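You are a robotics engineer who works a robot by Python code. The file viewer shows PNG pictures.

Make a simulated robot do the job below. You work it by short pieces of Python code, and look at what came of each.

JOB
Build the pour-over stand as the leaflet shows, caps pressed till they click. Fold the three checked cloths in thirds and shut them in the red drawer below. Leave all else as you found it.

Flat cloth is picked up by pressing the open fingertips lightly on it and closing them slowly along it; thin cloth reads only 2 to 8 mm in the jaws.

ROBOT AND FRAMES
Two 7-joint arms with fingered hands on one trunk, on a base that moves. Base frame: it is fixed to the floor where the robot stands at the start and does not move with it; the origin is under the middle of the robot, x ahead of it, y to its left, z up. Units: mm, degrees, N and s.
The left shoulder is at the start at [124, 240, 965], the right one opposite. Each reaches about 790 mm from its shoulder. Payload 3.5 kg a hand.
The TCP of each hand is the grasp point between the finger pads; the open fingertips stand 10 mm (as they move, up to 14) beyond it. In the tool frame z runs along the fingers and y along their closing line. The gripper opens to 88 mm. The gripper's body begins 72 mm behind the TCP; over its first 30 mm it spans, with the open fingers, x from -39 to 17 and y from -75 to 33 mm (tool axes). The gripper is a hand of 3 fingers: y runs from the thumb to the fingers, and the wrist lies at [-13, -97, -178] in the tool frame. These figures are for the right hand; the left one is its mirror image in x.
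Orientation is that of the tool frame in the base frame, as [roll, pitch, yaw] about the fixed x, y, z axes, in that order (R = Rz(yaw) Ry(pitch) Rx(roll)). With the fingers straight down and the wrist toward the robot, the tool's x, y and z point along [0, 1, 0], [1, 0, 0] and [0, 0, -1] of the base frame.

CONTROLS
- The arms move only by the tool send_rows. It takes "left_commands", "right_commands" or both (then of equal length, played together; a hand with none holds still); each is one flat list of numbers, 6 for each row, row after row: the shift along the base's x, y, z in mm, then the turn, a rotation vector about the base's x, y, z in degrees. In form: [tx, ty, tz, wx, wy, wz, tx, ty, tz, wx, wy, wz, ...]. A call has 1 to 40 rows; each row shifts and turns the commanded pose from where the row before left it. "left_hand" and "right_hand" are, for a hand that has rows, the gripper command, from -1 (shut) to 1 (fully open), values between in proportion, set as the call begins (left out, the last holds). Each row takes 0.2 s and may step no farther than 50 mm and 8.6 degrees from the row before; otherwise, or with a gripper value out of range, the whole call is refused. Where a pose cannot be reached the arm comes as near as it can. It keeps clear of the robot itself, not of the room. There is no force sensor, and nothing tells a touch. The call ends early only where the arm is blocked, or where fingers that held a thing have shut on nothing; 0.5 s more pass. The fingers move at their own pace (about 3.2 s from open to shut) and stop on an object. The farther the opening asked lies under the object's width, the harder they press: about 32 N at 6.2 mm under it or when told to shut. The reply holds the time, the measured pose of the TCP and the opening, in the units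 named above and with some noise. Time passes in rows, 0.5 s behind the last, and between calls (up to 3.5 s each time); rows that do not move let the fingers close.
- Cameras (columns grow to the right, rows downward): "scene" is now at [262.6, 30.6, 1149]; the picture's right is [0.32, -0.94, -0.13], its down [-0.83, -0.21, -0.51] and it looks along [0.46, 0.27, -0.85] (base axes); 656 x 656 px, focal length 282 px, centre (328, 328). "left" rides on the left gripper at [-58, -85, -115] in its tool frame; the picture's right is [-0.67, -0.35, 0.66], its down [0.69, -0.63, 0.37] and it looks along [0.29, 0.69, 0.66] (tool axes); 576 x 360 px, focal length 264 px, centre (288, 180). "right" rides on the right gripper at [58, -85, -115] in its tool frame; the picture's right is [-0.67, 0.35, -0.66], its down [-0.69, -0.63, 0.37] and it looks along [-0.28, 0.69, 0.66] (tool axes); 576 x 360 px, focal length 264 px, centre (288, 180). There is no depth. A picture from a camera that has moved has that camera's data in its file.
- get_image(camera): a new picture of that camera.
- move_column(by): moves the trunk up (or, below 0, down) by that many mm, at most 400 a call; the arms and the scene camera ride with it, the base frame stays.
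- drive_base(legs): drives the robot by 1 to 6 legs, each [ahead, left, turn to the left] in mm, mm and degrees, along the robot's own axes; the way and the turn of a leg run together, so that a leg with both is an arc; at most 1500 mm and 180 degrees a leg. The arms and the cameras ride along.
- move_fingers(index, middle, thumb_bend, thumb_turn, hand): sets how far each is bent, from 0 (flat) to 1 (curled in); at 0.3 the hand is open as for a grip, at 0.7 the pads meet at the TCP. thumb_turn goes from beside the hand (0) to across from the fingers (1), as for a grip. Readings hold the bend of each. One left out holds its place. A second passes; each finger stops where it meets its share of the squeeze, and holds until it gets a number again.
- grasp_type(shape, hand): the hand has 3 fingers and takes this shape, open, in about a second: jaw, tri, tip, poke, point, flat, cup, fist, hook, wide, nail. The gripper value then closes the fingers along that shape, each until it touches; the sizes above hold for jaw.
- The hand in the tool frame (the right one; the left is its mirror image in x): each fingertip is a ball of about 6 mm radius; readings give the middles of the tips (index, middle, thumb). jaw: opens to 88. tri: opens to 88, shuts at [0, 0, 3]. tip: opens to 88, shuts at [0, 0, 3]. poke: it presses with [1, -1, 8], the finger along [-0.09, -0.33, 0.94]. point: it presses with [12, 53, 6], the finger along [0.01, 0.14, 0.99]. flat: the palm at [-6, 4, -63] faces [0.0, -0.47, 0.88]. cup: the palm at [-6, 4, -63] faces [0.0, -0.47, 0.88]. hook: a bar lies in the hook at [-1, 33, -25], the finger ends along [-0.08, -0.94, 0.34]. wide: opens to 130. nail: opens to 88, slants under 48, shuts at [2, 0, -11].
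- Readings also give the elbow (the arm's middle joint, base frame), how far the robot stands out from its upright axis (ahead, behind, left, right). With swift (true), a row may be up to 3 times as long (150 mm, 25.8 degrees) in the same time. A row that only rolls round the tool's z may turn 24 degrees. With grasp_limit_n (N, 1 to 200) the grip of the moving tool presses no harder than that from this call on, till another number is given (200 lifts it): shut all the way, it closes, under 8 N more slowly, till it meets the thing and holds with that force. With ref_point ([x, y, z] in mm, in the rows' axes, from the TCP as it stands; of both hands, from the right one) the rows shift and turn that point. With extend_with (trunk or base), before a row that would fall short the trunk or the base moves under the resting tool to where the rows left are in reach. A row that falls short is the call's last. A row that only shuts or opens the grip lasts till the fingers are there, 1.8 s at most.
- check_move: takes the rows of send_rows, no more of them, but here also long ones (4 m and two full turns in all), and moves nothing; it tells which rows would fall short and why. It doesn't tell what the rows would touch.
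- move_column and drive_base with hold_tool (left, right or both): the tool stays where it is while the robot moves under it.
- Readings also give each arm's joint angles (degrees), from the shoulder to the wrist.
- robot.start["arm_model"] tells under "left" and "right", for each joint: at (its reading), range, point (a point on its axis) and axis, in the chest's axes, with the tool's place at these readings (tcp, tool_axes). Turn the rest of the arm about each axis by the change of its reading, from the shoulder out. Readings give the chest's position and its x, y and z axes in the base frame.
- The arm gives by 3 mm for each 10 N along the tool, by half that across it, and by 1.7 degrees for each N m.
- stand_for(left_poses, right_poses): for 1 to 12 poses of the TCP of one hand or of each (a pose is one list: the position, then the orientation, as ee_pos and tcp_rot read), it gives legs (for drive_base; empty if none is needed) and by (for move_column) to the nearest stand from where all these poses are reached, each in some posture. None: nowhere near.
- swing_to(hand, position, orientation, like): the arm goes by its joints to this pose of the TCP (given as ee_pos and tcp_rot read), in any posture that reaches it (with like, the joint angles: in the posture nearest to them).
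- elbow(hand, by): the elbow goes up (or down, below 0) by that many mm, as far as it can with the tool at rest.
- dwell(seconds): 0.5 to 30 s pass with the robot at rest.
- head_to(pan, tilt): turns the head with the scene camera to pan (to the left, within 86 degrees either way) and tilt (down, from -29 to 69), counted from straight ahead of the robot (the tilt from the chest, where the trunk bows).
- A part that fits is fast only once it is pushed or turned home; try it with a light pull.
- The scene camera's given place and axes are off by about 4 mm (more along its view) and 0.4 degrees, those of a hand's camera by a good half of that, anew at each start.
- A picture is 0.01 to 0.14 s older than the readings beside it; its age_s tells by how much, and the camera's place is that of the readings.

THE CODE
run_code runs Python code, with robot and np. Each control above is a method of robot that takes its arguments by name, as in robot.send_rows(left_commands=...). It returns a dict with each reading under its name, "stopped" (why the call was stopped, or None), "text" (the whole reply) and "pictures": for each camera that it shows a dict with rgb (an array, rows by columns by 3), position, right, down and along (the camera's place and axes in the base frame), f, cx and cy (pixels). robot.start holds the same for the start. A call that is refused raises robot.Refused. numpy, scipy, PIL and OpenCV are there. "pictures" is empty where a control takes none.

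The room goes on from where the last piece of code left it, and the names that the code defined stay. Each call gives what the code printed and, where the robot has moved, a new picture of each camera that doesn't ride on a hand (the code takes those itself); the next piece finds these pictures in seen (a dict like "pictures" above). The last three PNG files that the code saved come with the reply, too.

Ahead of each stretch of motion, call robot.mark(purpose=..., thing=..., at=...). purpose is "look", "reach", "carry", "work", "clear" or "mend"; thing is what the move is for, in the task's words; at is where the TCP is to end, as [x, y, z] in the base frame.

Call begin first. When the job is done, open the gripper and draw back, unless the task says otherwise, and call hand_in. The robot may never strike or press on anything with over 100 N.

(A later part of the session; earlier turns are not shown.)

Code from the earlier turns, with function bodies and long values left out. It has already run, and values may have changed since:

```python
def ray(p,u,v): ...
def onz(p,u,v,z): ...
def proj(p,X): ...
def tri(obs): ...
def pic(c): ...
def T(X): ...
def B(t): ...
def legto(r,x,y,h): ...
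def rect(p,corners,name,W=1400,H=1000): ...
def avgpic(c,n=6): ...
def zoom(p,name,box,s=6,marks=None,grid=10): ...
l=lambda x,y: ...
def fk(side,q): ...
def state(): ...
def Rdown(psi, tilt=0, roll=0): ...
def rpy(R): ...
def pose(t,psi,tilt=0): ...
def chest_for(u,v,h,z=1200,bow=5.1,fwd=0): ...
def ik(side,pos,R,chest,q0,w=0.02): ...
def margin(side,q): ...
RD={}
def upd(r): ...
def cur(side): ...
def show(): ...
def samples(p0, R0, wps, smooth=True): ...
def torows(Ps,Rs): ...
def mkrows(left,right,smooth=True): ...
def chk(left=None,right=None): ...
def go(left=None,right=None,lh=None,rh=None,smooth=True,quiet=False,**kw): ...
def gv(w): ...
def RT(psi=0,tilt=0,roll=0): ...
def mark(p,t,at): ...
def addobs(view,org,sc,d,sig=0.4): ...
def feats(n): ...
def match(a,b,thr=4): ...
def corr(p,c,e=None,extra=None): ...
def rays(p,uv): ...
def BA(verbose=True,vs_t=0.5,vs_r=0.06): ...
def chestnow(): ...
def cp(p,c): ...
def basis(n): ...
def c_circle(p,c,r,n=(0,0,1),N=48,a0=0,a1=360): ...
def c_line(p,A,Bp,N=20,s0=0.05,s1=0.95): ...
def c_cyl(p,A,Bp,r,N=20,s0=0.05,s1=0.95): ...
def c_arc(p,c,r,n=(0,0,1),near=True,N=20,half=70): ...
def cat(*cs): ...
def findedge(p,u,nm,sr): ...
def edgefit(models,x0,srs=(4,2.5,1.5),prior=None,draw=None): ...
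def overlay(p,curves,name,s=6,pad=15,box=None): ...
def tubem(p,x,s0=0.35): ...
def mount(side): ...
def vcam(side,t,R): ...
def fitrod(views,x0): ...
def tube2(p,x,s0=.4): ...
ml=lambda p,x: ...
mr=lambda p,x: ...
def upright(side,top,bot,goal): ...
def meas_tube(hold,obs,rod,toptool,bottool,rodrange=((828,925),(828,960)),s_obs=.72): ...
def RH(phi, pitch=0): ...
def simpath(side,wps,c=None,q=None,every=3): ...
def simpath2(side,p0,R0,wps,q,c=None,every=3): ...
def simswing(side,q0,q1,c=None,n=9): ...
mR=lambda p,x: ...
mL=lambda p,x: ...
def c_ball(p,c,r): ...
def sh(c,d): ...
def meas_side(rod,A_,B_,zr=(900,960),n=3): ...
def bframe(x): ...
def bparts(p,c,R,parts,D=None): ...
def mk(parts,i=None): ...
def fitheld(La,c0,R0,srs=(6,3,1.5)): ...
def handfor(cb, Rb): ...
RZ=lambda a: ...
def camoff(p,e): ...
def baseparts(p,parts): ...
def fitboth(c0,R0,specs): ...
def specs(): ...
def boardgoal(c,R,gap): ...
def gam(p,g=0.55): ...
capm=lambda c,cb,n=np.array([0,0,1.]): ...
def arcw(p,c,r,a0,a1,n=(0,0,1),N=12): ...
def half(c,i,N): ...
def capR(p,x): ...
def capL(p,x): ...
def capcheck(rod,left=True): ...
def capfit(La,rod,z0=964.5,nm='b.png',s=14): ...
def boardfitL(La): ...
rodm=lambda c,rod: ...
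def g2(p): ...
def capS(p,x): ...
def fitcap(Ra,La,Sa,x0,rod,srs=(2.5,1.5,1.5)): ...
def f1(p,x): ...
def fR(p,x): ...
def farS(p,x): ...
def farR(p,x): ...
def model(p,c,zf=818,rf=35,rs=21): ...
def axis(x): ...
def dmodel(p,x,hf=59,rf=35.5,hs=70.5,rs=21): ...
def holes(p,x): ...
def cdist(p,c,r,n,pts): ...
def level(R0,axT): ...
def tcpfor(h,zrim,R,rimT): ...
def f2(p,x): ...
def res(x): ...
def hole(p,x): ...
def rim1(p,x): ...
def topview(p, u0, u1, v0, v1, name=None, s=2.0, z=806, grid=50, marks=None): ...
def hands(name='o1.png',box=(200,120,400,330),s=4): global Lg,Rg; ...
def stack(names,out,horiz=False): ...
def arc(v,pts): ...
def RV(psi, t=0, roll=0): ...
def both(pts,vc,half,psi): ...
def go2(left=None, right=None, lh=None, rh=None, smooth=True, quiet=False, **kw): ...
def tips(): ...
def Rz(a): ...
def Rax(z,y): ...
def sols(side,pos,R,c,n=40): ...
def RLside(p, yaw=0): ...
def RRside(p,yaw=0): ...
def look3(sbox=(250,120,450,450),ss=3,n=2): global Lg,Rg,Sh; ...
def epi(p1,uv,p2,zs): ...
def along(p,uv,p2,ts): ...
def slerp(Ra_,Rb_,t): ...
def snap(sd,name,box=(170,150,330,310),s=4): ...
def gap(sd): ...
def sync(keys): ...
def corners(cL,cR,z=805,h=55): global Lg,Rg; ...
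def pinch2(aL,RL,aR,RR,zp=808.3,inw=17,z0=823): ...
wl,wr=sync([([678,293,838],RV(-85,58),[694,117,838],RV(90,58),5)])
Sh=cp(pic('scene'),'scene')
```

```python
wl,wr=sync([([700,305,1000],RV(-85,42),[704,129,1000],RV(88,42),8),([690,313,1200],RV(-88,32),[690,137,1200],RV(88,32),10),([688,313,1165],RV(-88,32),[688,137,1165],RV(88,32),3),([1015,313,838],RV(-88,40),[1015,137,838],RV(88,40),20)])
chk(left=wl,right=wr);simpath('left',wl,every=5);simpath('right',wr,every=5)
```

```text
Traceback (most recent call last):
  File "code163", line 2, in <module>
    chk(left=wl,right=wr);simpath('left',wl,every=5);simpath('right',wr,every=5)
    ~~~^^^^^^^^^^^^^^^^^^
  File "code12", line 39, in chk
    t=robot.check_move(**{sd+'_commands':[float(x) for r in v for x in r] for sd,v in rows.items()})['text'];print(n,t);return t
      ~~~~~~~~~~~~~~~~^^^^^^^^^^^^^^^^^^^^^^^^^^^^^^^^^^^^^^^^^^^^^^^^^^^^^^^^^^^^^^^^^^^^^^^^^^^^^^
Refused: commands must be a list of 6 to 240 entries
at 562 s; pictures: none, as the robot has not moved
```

```python
wl,wr=sync([([700,305,1000],RV(-85,42),[704,129,1000],RV(88,42),8),([690,313,1200],RV(-88,32),[690,137,1200],RV(88,32),10),([688,313,1165],RV(-88,32),[688,137,1165],RV(88,32),3),([1015,313,838],RV(-88,40),[1015,137,838],RV(88,40),17)])
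chk(left=wl,right=wr);simpath('left',wl,every=5);simpath('right',wr,every=5)
```

```text
38 left hand would fall short: row 2, 3, 4, 5, 6, 7, 8, 9, 10, 11, 12, 13, 14, 15, 16, 17, 18, 34, 35, 36, 37, 38 (row 2: joint 4 at its end (1 is at the shoulder); short by 18.0 mm and 2.0 degrees; another posture of the arm reaches the last pose; with extend_with the robot looks for a place from which the rows are in reach)
right hand would fall short: row 2, 3, 4, 5, 6, 7, 8, 9, 10, 11, 12, 13, 14, 15, 16, 17, 18, 34, 35, 36, 37, 38 (row 2: joint 4 at its end (1 is at the shoulder); short by 6.0 mm and 1.0 degrees; another posture of the arm reaches the last pose; with extend_with the robot looks for a place from which the rows are in reach)
left fingertips at the last pose, as now bent (base frame): [[916.0, 528.0, 834.0], [927.0, 529.0, 843.0], [915.0, 541.0, 838.0]]
right fingertips at the last pose, as now bent (base frame): [[953.0, 372.0, 834.0], [963.0, 375.0, 843.0], [958.0, 360.0, 838.0]]
0 [678. 293. 838.] [ 35.  55. -76. 140. -10. -63.  25.] 0.0 elb [522. 677. 964.] wr [530. 391. 936.]
5 [692. 300. 939.] [   8.  -22.   -7.  143.   59. -123.  -50.] 32.4 elb [398. 347. 854.] wr [ 598.  393. 1055.]
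10 [ 698.  307. 1040.] [  47.   11.   -6.  143.  120. -163.   37.] 25.1 elb [602. 482. 918.] wr [ 619.  400. 1192.]
15 [ 693.  311. 1140.] [  70.   28.   -4.  140.  141. -158.   59.] 0.0 elb [ 675.  533. 1043.] wr [ 597.  408. 1290.]
20 [ 689.  313. 1177.] [  78.   33.   -3.  134.  147. -155.   61.] 0.0 elb [ 686.  542. 1091.] wr [ 602.  410. 1332.]
25 [ 765.  313. 1088.] [  58.   15.    0.  130.  127. -163.   36.] 0.0 elb [643. 488. 966.] wr [ 674.  410. 1241.]
30 [861. 313. 992.] [  49.  -11.   16.  113.   78. -142.  -26.] 0.0 elb [585. 379. 918.] wr [ 763.  410. 1141.]
35 [957. 313. 896.] [  49.   -5.   16.   85.   58. -101.  -63.] 0.0 elb [594. 408. 916.] wr [ 854.  410. 1040.]
38 [1015.  313.  838.] [ 56.  -0.  17.  59.  54. -79. -82.] 0.0 elb [623. 423. 942.] wr [908. 410. 980.]
0 [692. 117. 837.] [  3.  41. -35. 139.  26. -49. -39.] 0.0 elb [ 373. -202.  893.] wr [549.  19. 943.]
5 [700. 125. 939.] [  13.  -19.   -0.  143.   72. -134.  -45.] 24.3 elb [420.  84. 849.] wr [ 604.   26. 1063.]
10 [ 701.  131. 1040.] [  46.   11.   -4.  143.  122. -163.   33.] 17.3 elb [592. -40. 915.] wr [ 616.   35. 1191.]
15 [ 694.  135. 1140.] [  70.   27.   -4.  139.  141. -158.   56.] 0.0 elb [ 667.  -85. 1040.] wr [ 600.   37. 1291.]
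20 [ 689.  137. 1177.] [  78.   31.   -4.  133.  146. -154.   59.] 0.0 elb [ 679.  -92. 1089.] wr [ 602.   40. 1332.]
25 [ 765.  137. 1088.] [  58.   13.   -0.  129.  126. -163.   35.] 0.0 elb [637. -34. 966.] wr [ 674.   40. 1241.]
30 [861. 137. 992.] [  50.  -11.   15.  111.   76. -141.  -28.] 0.0 elb [582.  71. 920.] wr [ 763.   40. 1141.]
35 [957. 137. 896.] [  50.   -5.   15.   83.   57. -100.  -64.] 0.0 elb [593.  40. 920.] wr [ 854.   40. 1040.]
38 [1015.  137.  838.] [ 57.  -1.  16.  56.  54. -77. -83.] 0.0 elb [623.  25. 949.] wr [908.  40. 980.]
at 562 s; pictures: scene
```

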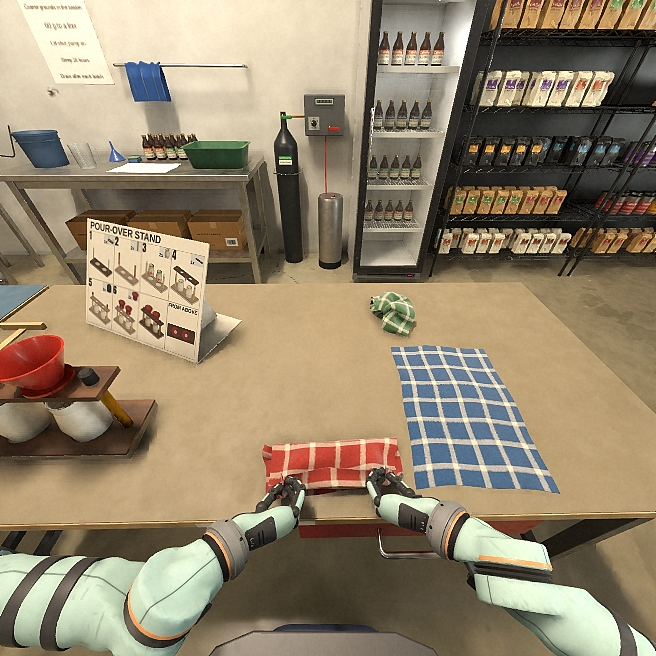

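```python
def K(u,z,t,n,vc=225,h=88,psi=88): return ([u,vc+h,z],RV(-psi,t),[u,vc-h,z],RV(psi,t),n)
wl,wr=sync([([770,300,920],RV(-85,35),[778,124,920],RV(89,35),5),K(790,1080,22,6),K(715,1200,20,6),K(684,1168,20,3),K(1015,836,35,18)])
chk(left=wl,right=wr);simpath('left',wl,every=5);simpath('right',wr,every=5)
```

```text
38 every row is in reach
left fingertips at the last pose, as now bent (base frame): [[917.0, 529.0, 833.0], [928.0, 530.0, 841.0], [915.0, 542.0, 836.0]]
right fingertips at the last pose, as now bent (base frame): [[952.0, 372.0, 833.0], [964.0, 375.0, 841.0], [958.0, 360.0, 837.0]]
0 [678. 293. 838.] [ 35.  55. -76. 140. -10. -63.  25.] 0.0 elb [522. 677. 964.] wr [530. 391. 936.]
5 [770. 300. 920.] [ 70.  66. -71. 132.  52. -51.  18.] 0.0 elb [ 610.  675. 1109.] wr [ 671.  398. 1068.]
10 [ 787.  311. 1053.] [ 93.  73. -67. 123. 106. -56.  -4.] 0.0 elb [ 607.  672. 1208.] wr [ 722.  408. 1219.]
15 [ 740.  313. 1160.] [107.  77. -63. 121. 131. -69.  -0.] 0.0 elb [ 585.  671. 1263.] wr [ 686.  410. 1330.]
20 [ 684.  313. 1168.] [111.  81. -61. 130. 134. -69.   7.] 0.0 elb [ 562.  682. 1276.] wr [ 632.  410. 1338.]
25 [ 776.  313. 1076.] [ 96.  74. -66. 124. 111. -58.  -4.] 0.0 elb [ 600.  674. 1221.] wr [ 712.  410. 1242.]
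30 [868. 313. 984.] [ 84.  63. -70. 107.  98. -48. -19.] 0.0 elb [ 635.  651. 1157.] wr [ 792.  410. 1144.]
35 [960. 313. 891.] [ 75.  48. -69.  81.  98. -40. -45.] 0.0 elb [ 661.  601. 1087.] wr [ 872.  410. 1046.]
38 [1015.  313.  836.] [ 71.  34. -62.  55. 107. -40. -70.] 0.0 elb [ 672.  543. 1042.] wr [921. 410. 987.]
0 [692. 117. 837.] [  3.  41. -35. 139.  26. -49. -39.] 0.0 elb [ 373. -202.  893.] wr [549.  19. 943.]
5 [778. 124. 920.] [ 40.  47. -31. 128.  75. -78. -14.] 0.0 elb [ 549. -202.  964.] wr [ 685.   27. 1072.]
10 [ 788.  135. 1053.] [ 67.  53. -31. 120. 107. -91.   3.] 0.0 elb [ 626. -193. 1079.] wr [ 724.   38. 1219.]
15 [ 740.  137. 1160.] [ 85.  59. -31. 119. 128. -98.  15.] 0.0 elb [ 633. -194. 1171.] wr [ 686.   40. 1330.]
20 [ 684.  137. 1168.] [ 88.  64. -29. 128. 132. -96.  24.] 0.0 elb [ 619. -207. 1192.] wr [ 632.   40. 1338.]
25 [ 776.  137. 1076.] [ 71.  55. -31. 121. 111. -92.   6.] 0.0 elb [ 628. -196. 1099.] wr [ 712.   40. 1242.]
30 [868. 137. 984.] [ 60.  43. -32. 104.  94. -83. -17.] 0.0 elb [ 627. -164. 1026.] wr [ 792.   40. 1144.]
35 [960. 137. 891.] [ 59.  31. -32.  77.  85. -69. -46.] 0.0 elb [ 634. -111.  989.] wr [ 872.   40. 1046.]
38 [1015.  137.  836.] [ 63.  22. -30.  51.  86. -59. -70.] 0.0 elb [651. -58. 992.] wr [921.  40. 987.]
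at 562 s; pictures: scene
```

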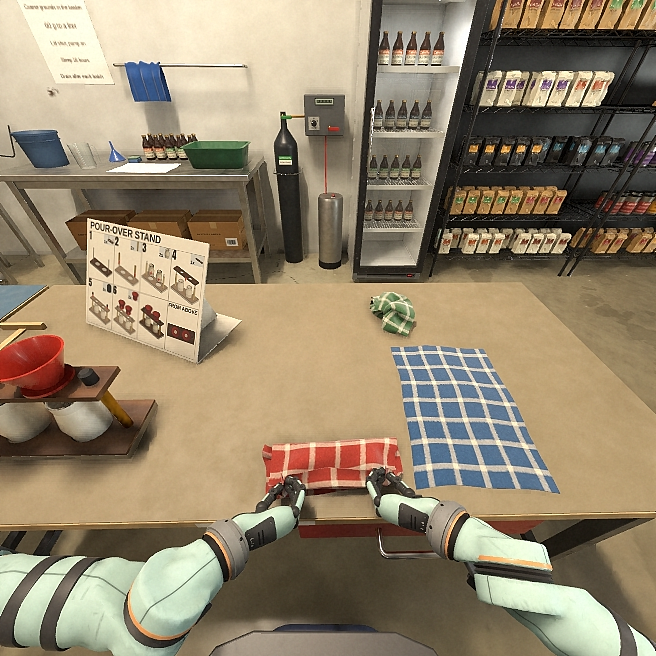

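```python
mark('mend','red checked cloth',B([1015,225,836]))
wl,wr=sync([([770,299,920],RV(-85,35),[778,125,920],RV(89,35),7),K(790,1080,22,8,h=87),K(700,1200,20,8,h=87)])
go2(left=wl,right=wr);tips()
Sh=cp(pic('scene'),'scene');hands(box=(0,0,400,360),s=2)
```

```text
left T [ 699.97  312.17 1199.9 ] rpy [179.  -19.9  15.6] grip 10.8 q [117.  80. -62. 124. 139. -73.   6.] elbow [ 566.  674. 1292.]
right T [ 698.66  138.45 1199.4 ] rpy [ 179.2   19.6 -168.9] grip 10.6 q [ 93.  63. -30. 122. 137. -99.  23.] elbow [ 625. -197. 1212.]
t 567.2 base [318.35 225.31] 12.4 chest [280.6, 297.6, 1138.6]
left gap 13.4 [[-4.5, 6.6, 1.6], [9.1, 8.7, 2.3], [-0.8, -5.7, -0.2]]
right gap 12.5 [[4.4, 8.4, 1.6], [-9.1, 8.3, 2.1], [0.1, -4.1, 0.1]]
at 568 s; pictures: scene, o1.png
```

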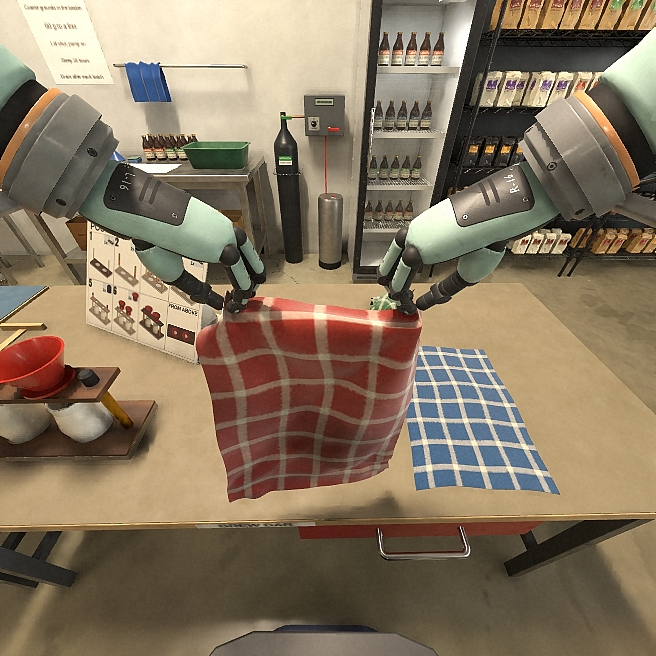

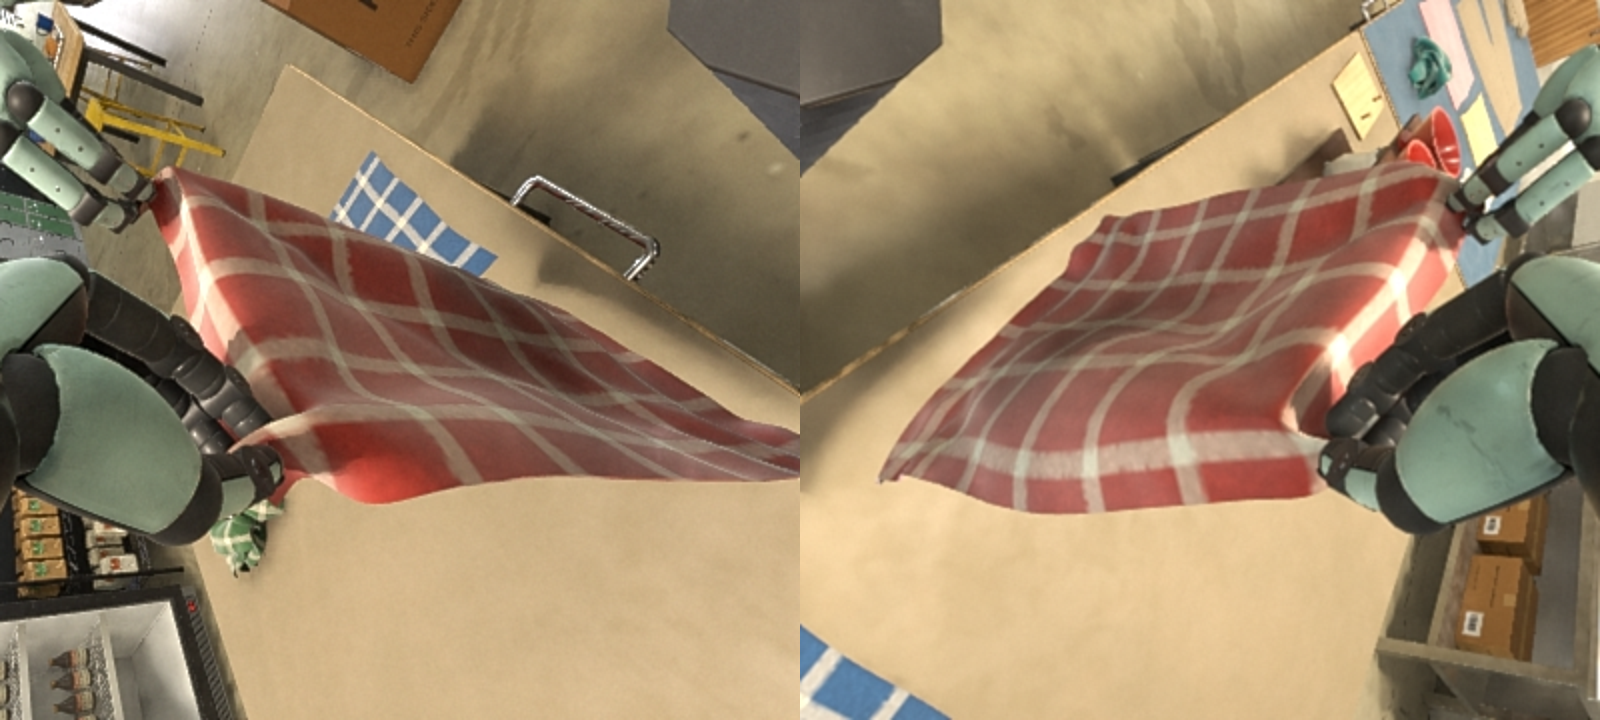

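```python
for uv in((229,502),(389,467),(310,487)): print([T(onz(Sh,*uv,z)).round(0) for z in (850,865,880)])
wl,wr=sync([K(690,1160,20,4,h=87),K(1000,850,35,22,h=87),K(1018,832,35,3,h=87)])
go2(left=wl,right=wr);tips()
Sh=cp(pic('scene'),'scene');topview(Sh,620,1100,0,450,'o2.png',1.8,z=805);hands(box=(0,0,400,360),s=2)
```

```text
[array([653., 376., 850.]), array([648., 371., 865.]), array([643., 367., 880.])]
[array([704., 115., 850.]), array([698., 118., 865.]), array([691., 121., 880.])]
[array([674., 249., 850.]), array([668., 249., 865.]), array([663., 248., 880.])]
left T [1017.88  312.32  831.4 ] rpy [178.4 -34.8  15.7] grip 10.8 q [ 72.  35. -64.  57. 108. -38. -70.] elbow [ 675.  547. 1046.]
right T [1015.92  138.44  831.7 ] rpy [ 178.5   34.4 -168.9] grip 2.1 q [ 62.  21. -29.  53.  85. -60. -69.] elbow [650. -59. 988.]
t 575.4 base [318.35 225.31] 12.4 chest [282.2, 298.0, 1138.1]
left gap 13.4 [[-4.5, 6.6, 1.6], [9.1, 8.7, 2.3], [-0.8, -5.7, -0.2]]
right gap 10.0 [[5.0, 5.4, 2.1], [-8.9, 4.9, 2.8], [-0.2, -4.8, 0.8]]
at 575 s; pictures: scene, o2.png, o1.png
```

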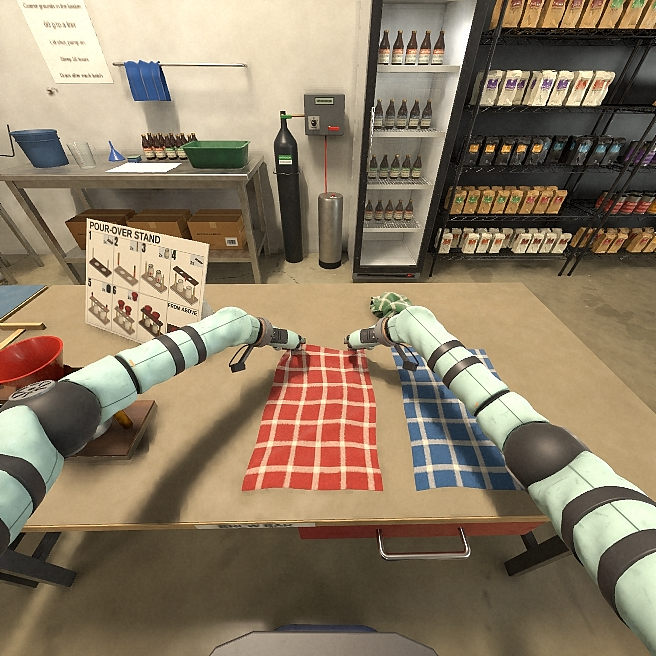

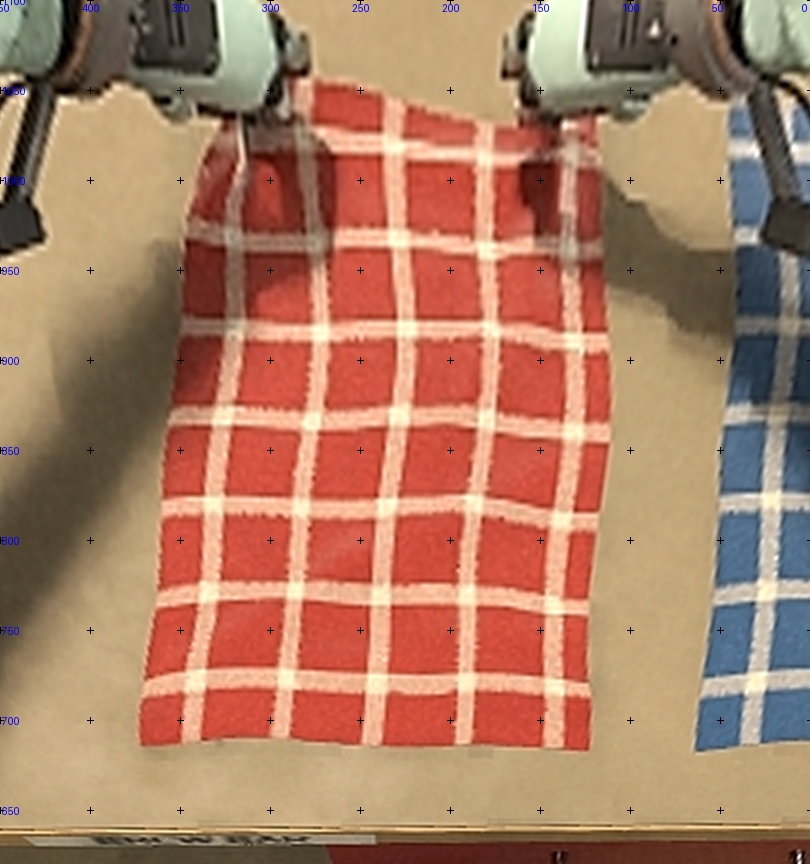

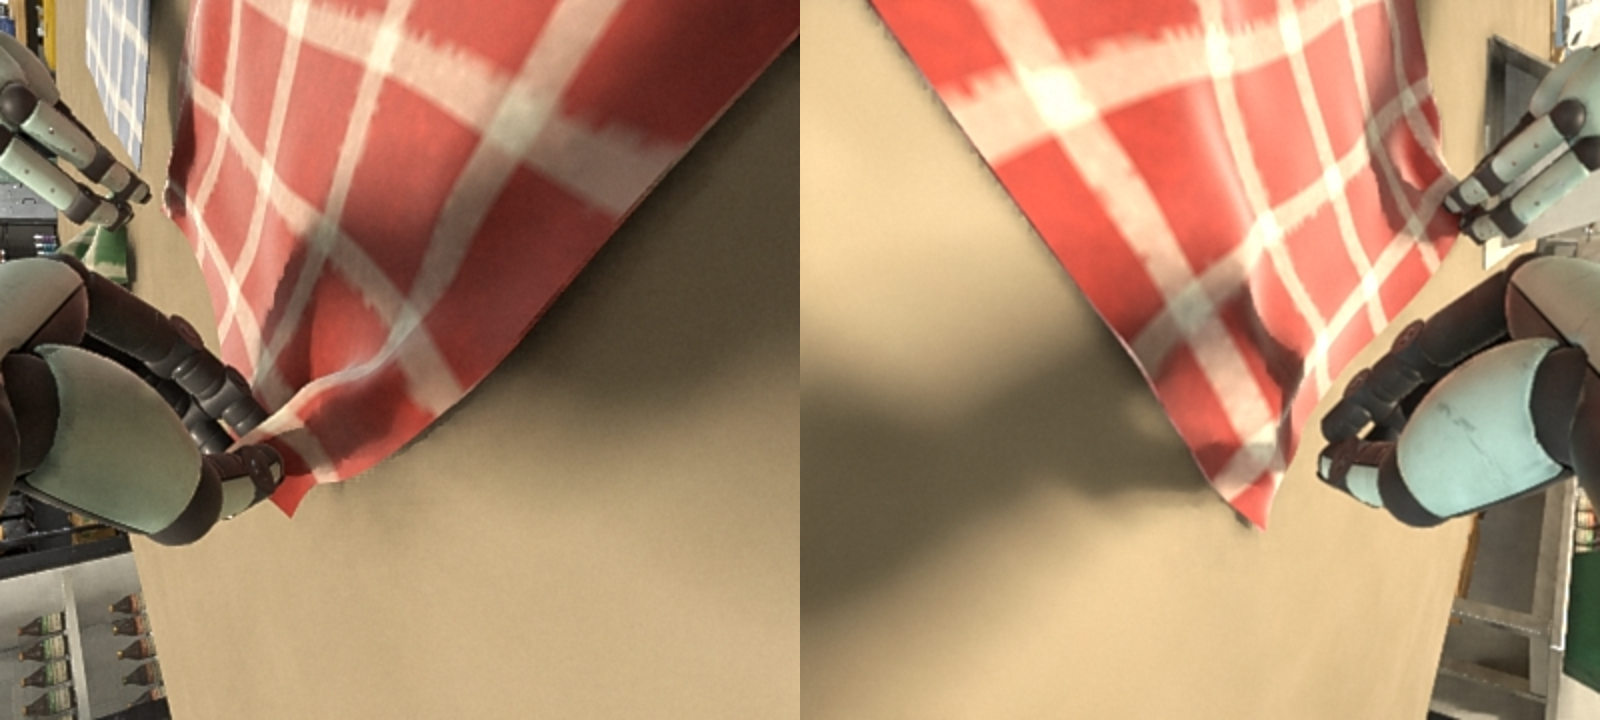

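```python
def K0(u,z,t,n,vc=240,h=93): return ([u,vc+h,z],RV(0,t),[u,vc-h,z],RV(0,t),n)
wl,wr=sync([(None,None,None,None,1),([1018,328,834],RV(-88,35),[1014,132,840],RV(88,35),2),([990,335,885],RV(-70,22),[990,135,885],RV(70,22),4),K0(801,850,0,11)])
chk(left=wl,right=wr);simpath('left',wl,every=6);simpath('right',wr,every=6)
mark('reach','red checked cloth',B([801,240,809]))
go2(left=wl,right=wr,lh=gv(40),rh=gv(40));tips()
Sh=cp(pic('scene'),'scene');topview(Sh,620,1100,0,450,'o2.png',1.8,z=805)
corners((770,320),(770,160),h=100)
```

```text
18 every row is in reach
left fingertips at the last pose, as now bent (base frame): [[712.0, 502.0, 848.0], [711.0, 516.0, 848.0], [699.0, 503.0, 850.0]]
right fingertips at the last pose, as now bent (base frame): [[751.0, 331.0, 846.0], [753.0, 318.0, 846.0], [741.0, 324.0, 848.0]]
0 [1018.  312.  831.] [ 72.  34. -64.  54. 109. -39. -72.] 0.0 elb [ 676.  541. 1043.] wr [924. 410. 982.]
6 [997. 333. 872.] [ 76.  44. -69.  67. 106. -38. -43.] 0.0 elb [ 671.  583. 1080.] wr [ 909.  429. 1028.]
12 [904. 334. 869.] [ 68.  53. -67. 101.  58. -57.  50.] 0.0 elb [ 641.  630. 1070.] wr [ 799.  393. 1032.]
18 [801. 333. 850.] [  62.   49.  -65.  120.   63. -103.  114.] 0.0 elb [ 633.  624. 1035.] wr [ 704.  346. 1028.]
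0 [1016.  138.  832.] [ 63.  21. -28.  50.  86. -60. -71.] 0.0 elb [653. -54. 990.] wr [924.  40. 983.]
6 [996. 134. 874.] [ 62.  26. -29.  64.  82. -65. -40.] 0.0 elb [649. -81. 993.] wr [ 908.   39. 1029.]
12 [904. 140. 869.] [ 47.  25. -28.  97.  54. -84.  28.] 0.0 elb [598. -98. 933.] wr [ 799.   81. 1032.]
18 [801. 147. 850.] [  32.    6.  -25.  114.   39. -124.   76.] 0.0 elb [524. -20. 865.] wr [ 704.  134. 1028.]
left T [800.05 333.24 849.5 ] rpy [179.7  -0.1 103.1] grip 38.9 q [ 69.  52. -72. 121.  64. -99. 119.] elbow [ 644.  625. 1064.]
right T [798.11 147.55 849.1 ] rpy [179.6  -0.4 103.2] grip 38.6 q [  35.   13.  -30.  116.   45. -125.   84.] elbow [538. -51. 876.]
t 579.9 base [318.35 225.31] 12.4 chest [281.1, 297.9, 1137.5]
left gap 52.9 [[-5.1, 26.0, 3.1], [9.2, 26.2, 4.1], [0.0, -26.8, 1.7]]
right gap 53.2 [[5.2, 25.8, 4.2], [-8.7, 26.1, 2.4], [-1.4, -27.3, 3.2]]
at 580 s; pictures: scene, o2.png
```

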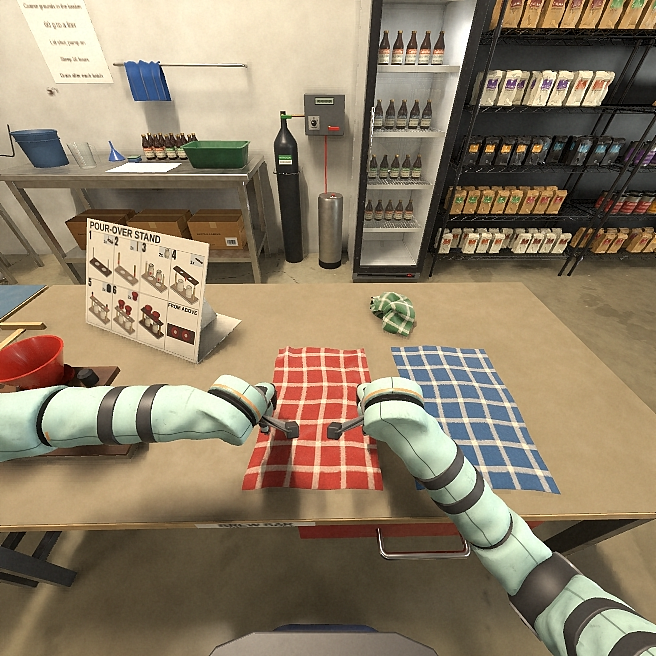

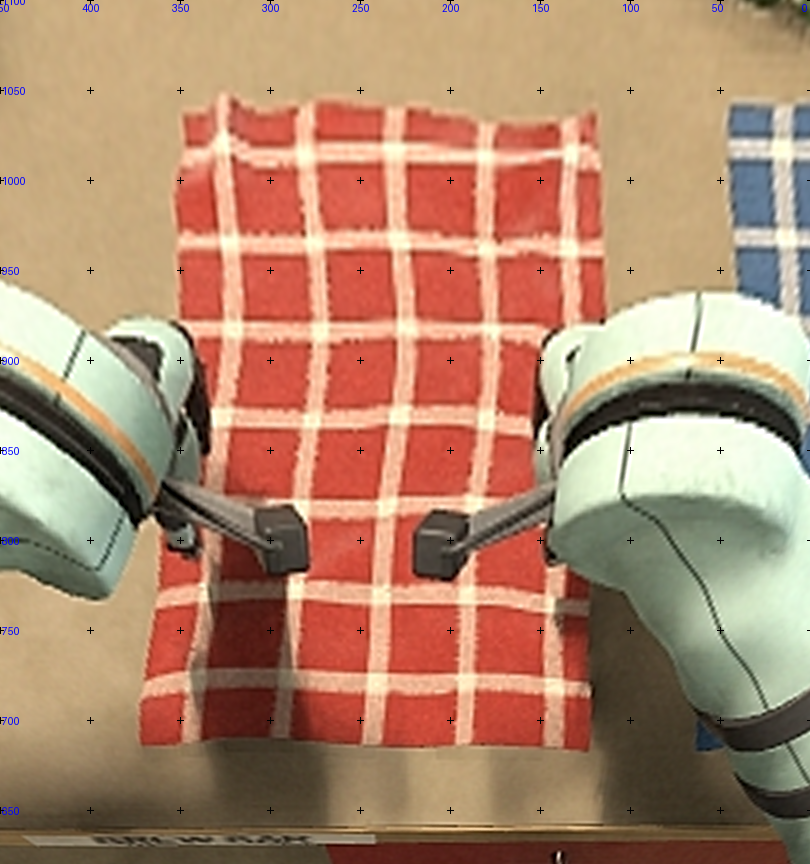

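```python
import inspect
Sh=cp(avgpic('scene',3),'scene')
zoom(Sh,'o2.png',(0,0,656,656),2,grid=50)
topview(Sh,620,1380,-520,620,'o1.png',s=1.2,grid=50)
show();tips()
```

```text
left T [800.05 333.24 849.5 ] rpy [179.7  -0.1 103.1] grip 38.9 q [ 69.  52. -72. 121.  64. -99. 119.] elbow [ 644.  625. 1064.]
right T [798.11 147.55 849.1 ] rpy [179.6  -0.4 103.2] grip 38.6 q [  35.   13.  -30.  116.   45. -125.   84.] elbow [538. -51. 876.]
t 579.9 base [318.35 225.31] 12.4 chest [281.1, 297.9, 1137.5]
left gap 52.9 [[-5.1, 26.0, 3.1], [9.2, 26.2, 4.1], [0.0, -26.8, 1.7]]
right gap 53.2 [[5.2, 25.8, 4.2], [-8.7, 26.1, 2.4], [-1.4, -27.3, 3.2]]
at 580 s; pictures: o2.png, o1.png
```

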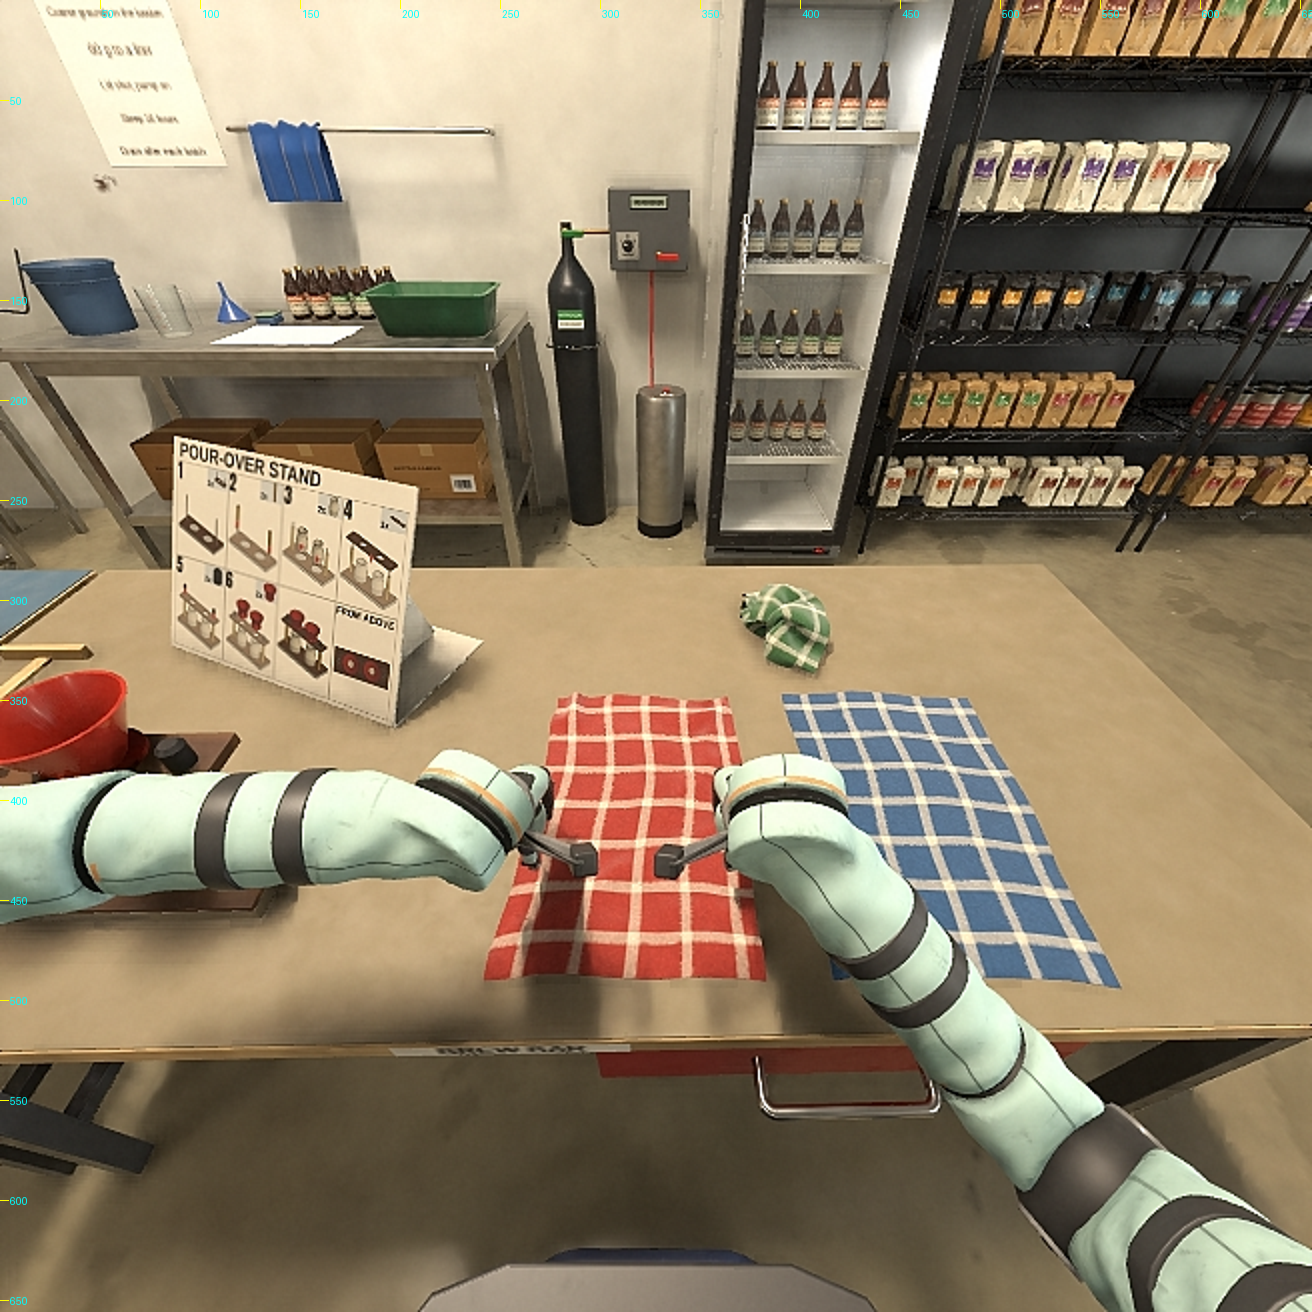

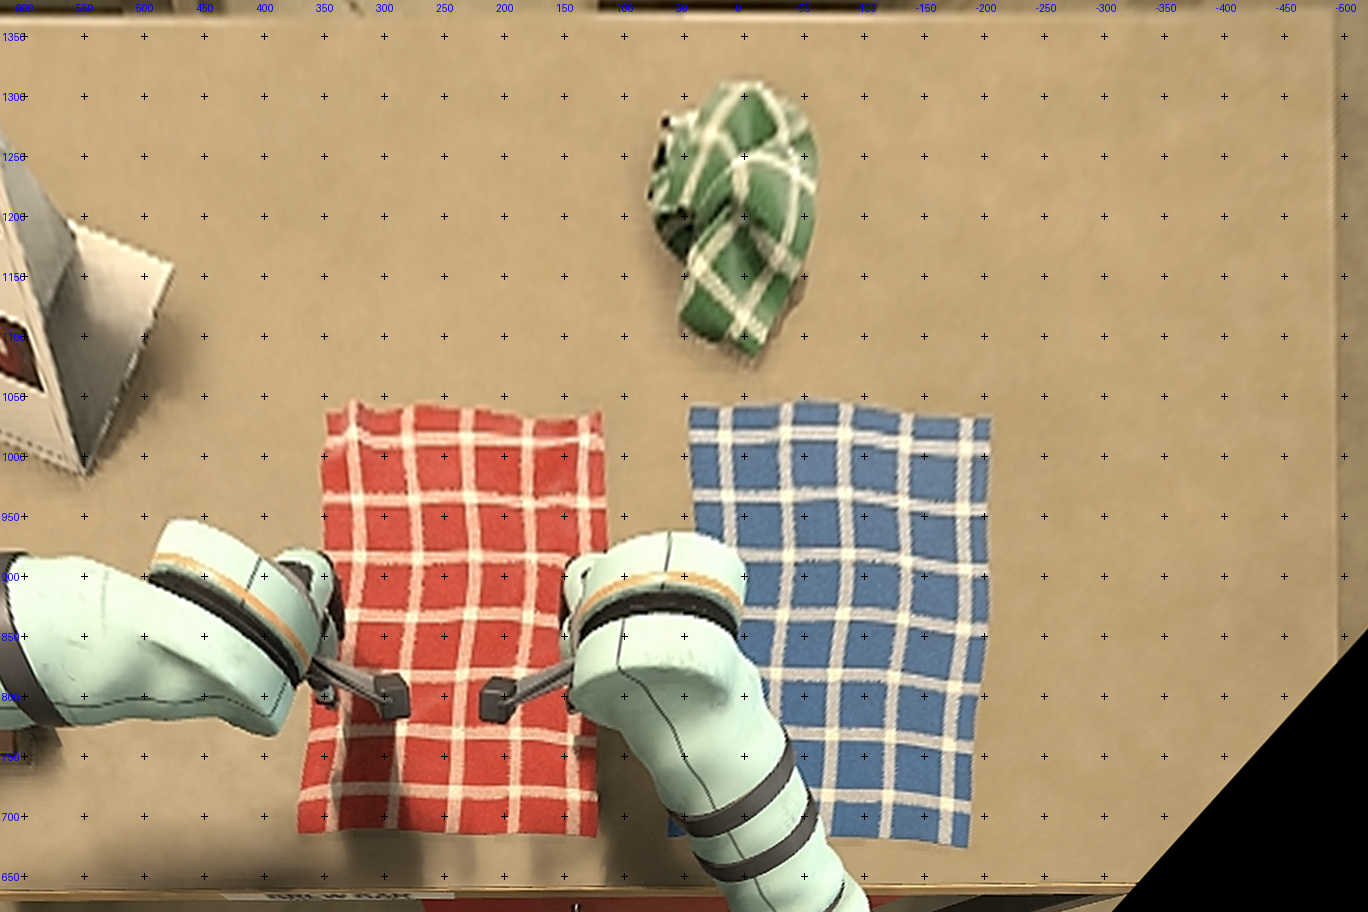

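```python
mark('reach','red checked cloth',B([801,333,808]))
pinch2([801,333],RV(0),[801,147],RV(0),inw=0)
mark('work','red checked cloth',B([801,333,850]))
wl,wr=sync([K0(801,850,0,4,240,92)])
go2(wl,wr,smooth=False);tips()
look3((200,300,460,520),4)
```

```text
pressed [799.61 333.14 811.3 ] [797.4  148.02 810.5 ] 52.8 51.6
half 18.3 19.7
left T [800.32 333.07 810.4 ] rpy [179.5  -0.1 103.5] grip 11.3 q [ 64.  49. -74. 117.  56. -96. 118.] elbow [ 637.  621. 1039.]
right T [798.   148.39 809.1 ] rpy [179.7  -0.3 103.3] grip 14.5 q [  32.   16.  -34.  112.   39. -114.   82.] elbow [528. -66. 873.]
t 584.6 base [318.35 225.31] 12.4 chest [280.0, 297.8, 1137.6]
left gap 17.0 [[-5.0, 7.4, 1.9], [9.6, 9.5, 1.6], [-1.1, -8.5, 0.8]]
right gap 16.9 [[5.5, 7.7, 2.0], [-9.0, 11.3, 2.4], [1.7, -7.4, 0.3]]
left T [800.02 332.22 849.3 ] rpy [179.6  -0.1 103.5] grip 5.5 q [  69.   51.  -73.  121.   64. -100.  120.] elbow [ 644.  623. 1064.]
right T [798.78 149.55 848.4 ] rpy [179.8  -0.3 103.3] grip 6.9 q [  35.   13.  -30.  115.   45. -125.   84.] elbow [538. -49. 877.]
t 586.7 base [318.35 225.31] 12.4 chest [280.8, 297.9, 1138.4]
left gap 12.6 [[-3.9, 7.1, 2.8], [10.8, 6.8, 2.4], [-0.7, -5.7, 0.9]]
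right gap 14.0 [[4.7, 7.2, 2.8], [-9.5, 8.7, 2.8], [2.0, -6.1, 0.5]]
at 587 s; pictures: scene, o1.png, o2.png
```

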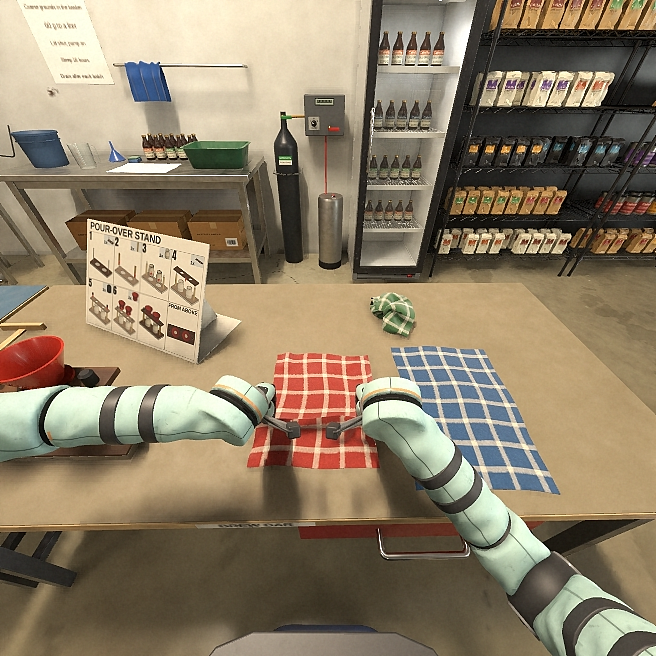

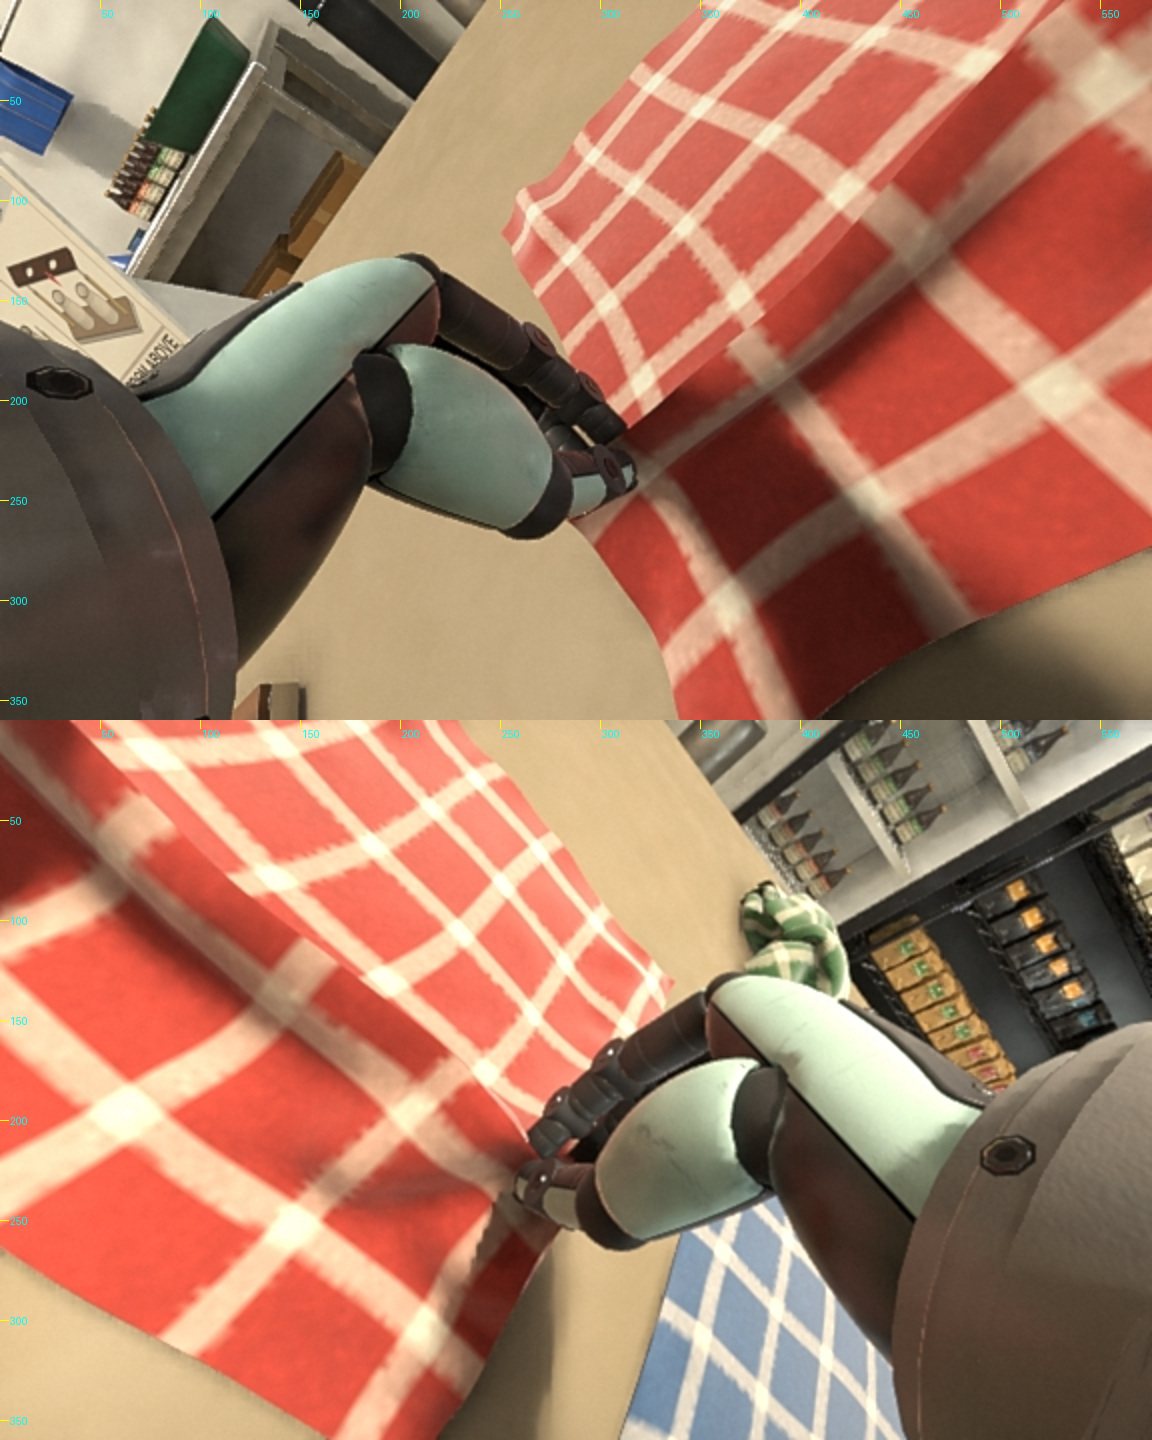

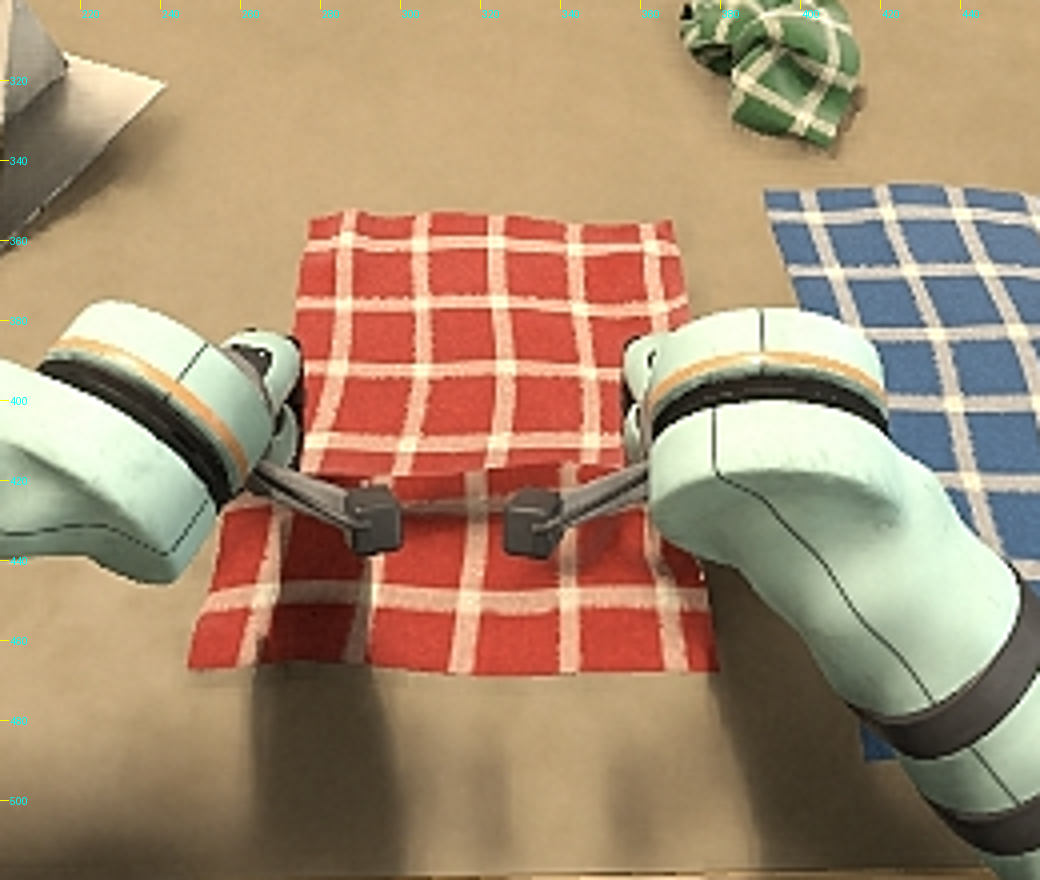

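```python
wl,wr=sync([K0(790,1050,0,8,240,92)])
chk(wl,wr)
qs={}
for sd,w in(('left',wl),('right',wr)):
    print(sd)
    p,R=cur(sd);q=np.array(RD[sd+'_joint angles'],float)
    simpath2(sd,p,R,w,q,every=4)
# after base back by 100
c=chest_for(218,225,-0.7,1138,8.8,17.7)
for sd,s in(('left',1),('right',-1)):
    print(sd)
    w=[(B([u,240+s*92,z]),RV(0,t),25) for u,z,t in[(690,1030,0),(820,917,0),(760,862,25),(708,828,40)]]
    q=np.array(RD[sd+'_joint angles'],float)
    simpath2(sd,B([690,240+s*92,1050]),RV(0,0),w,q,c,every=3)
```

```text
8 every row is in reach
left fingertips at the last pose, as now bent (base frame): [[701.0, 500.0, 1047.0], [699.0, 514.0, 1047.0], [689.0, 501.0, 1049.0]]
right fingertips at the last pose, as now bent (base frame): [[741.0, 329.0, 1047.0], [746.0, 315.0, 1047.0], [730.0, 323.0, 1049.0]]
left
0 [800. 332. 849.] [ 69.  51. -73. 120.  63. -99. 119.] 0.0 elb [ 643.  623. 1063.] wr [ 702.  344. 1026.]
4 [795. 332. 950.] [  81.   56.  -68.  126.   83. -107.  122.] 0.0 elb [ 653.  628. 1130.] wr [ 697.  344. 1127.]
8 [ 790.  332. 1050.] [  94.   61.  -63.  125.  103. -112.  121.] 0.0 elb [ 649.  627. 1199.] wr [ 693.  345. 1228.]
right
0 [799. 150. 848.] [  35.   13.  -30.  114.   45. -124.   84.] 0.0 elb [540. -50. 877.] wr [ 701.  135. 1026.]
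4 [794. 149. 949.] [  42.   -6.  -14.  120.   56. -158.   86.] 0.0 elb [556.  47. 893.] wr [ 697.  135. 1127.]
8 [ 790.  148. 1050.] [  54.  -22.   -0.  121.   41. -163.   71.] 26.5 elb [570. 133. 944.] wr [ 688.  137. 1206.]
left
0 [ 690.  332. 1050.] [  95.   61.  -64.  124.  102. -110.  119.] 0.0 elb [ 542.  626. 1203.] wr [ 593.  345. 1228.]
3 [727. 332. 998.] [  87.   57.  -66.  118.   90. -104.  113.] 0.0 elb [ 551.  621. 1161.] wr [ 630.  345. 1176.]
6 [783. 332. 949.] [ 82.  51. -66. 104.  79. -94. 101.] 0.0 elb [ 560.  603. 1124.] wr [ 686.  345. 1127.]
9 [805. 332. 903.] [ 75.  48. -68. 101.  63. -87. 101.] 0.0 elb [ 557.  599. 1088.] wr [ 689.  345. 1069.]
12 [760. 332. 862.] [ 62.  48. -73. 116.  29. -94. 120.] 0.0 elb [ 525.  619. 1028.] wr [597. 345. 982.]
15 [708. 332. 828.] [  50.   45.  -81.  119.    2. -103.  132.] 0.0 elb [488. 621. 974.] wr [519. 345. 902.]
right
0 [ 690.  148. 1050.] [  55.  -22.    1.  119.   41. -163.   71.] 24.2 elb [468. 132. 947.] wr [ 589.  137. 1208.]
3 [727. 148. 998.] [  53.  -16.    0.  111.   43. -155.   71.] 0.0 elb [476. 103. 935.] wr [ 630.  135. 1175.]
6 [783. 148. 949.] [  53.   -3.   -7.   98.   41. -132.   67.] 0.0 elb [499.  41. 931.] wr [ 686.  135. 1127.]
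9 [805. 148. 903.] [  48.    4.  -16.   95.   33. -111.   63.] 0.0 elb [488.   1. 914.] wr [ 689.  135. 1069.]
12 [760. 148. 862.] [ 31.  14. -33. 110.   8. -88.  70.] 0.0 elb [417. -57. 868.] wr [597. 135. 982.]
15 [708. 148. 828.] [ 20.  20. -46. 114. -23. -74.  85.] 0.0 elb [354. -94. 851.] wr [519. 135. 902.]
at 587 s; pictures: scene
```

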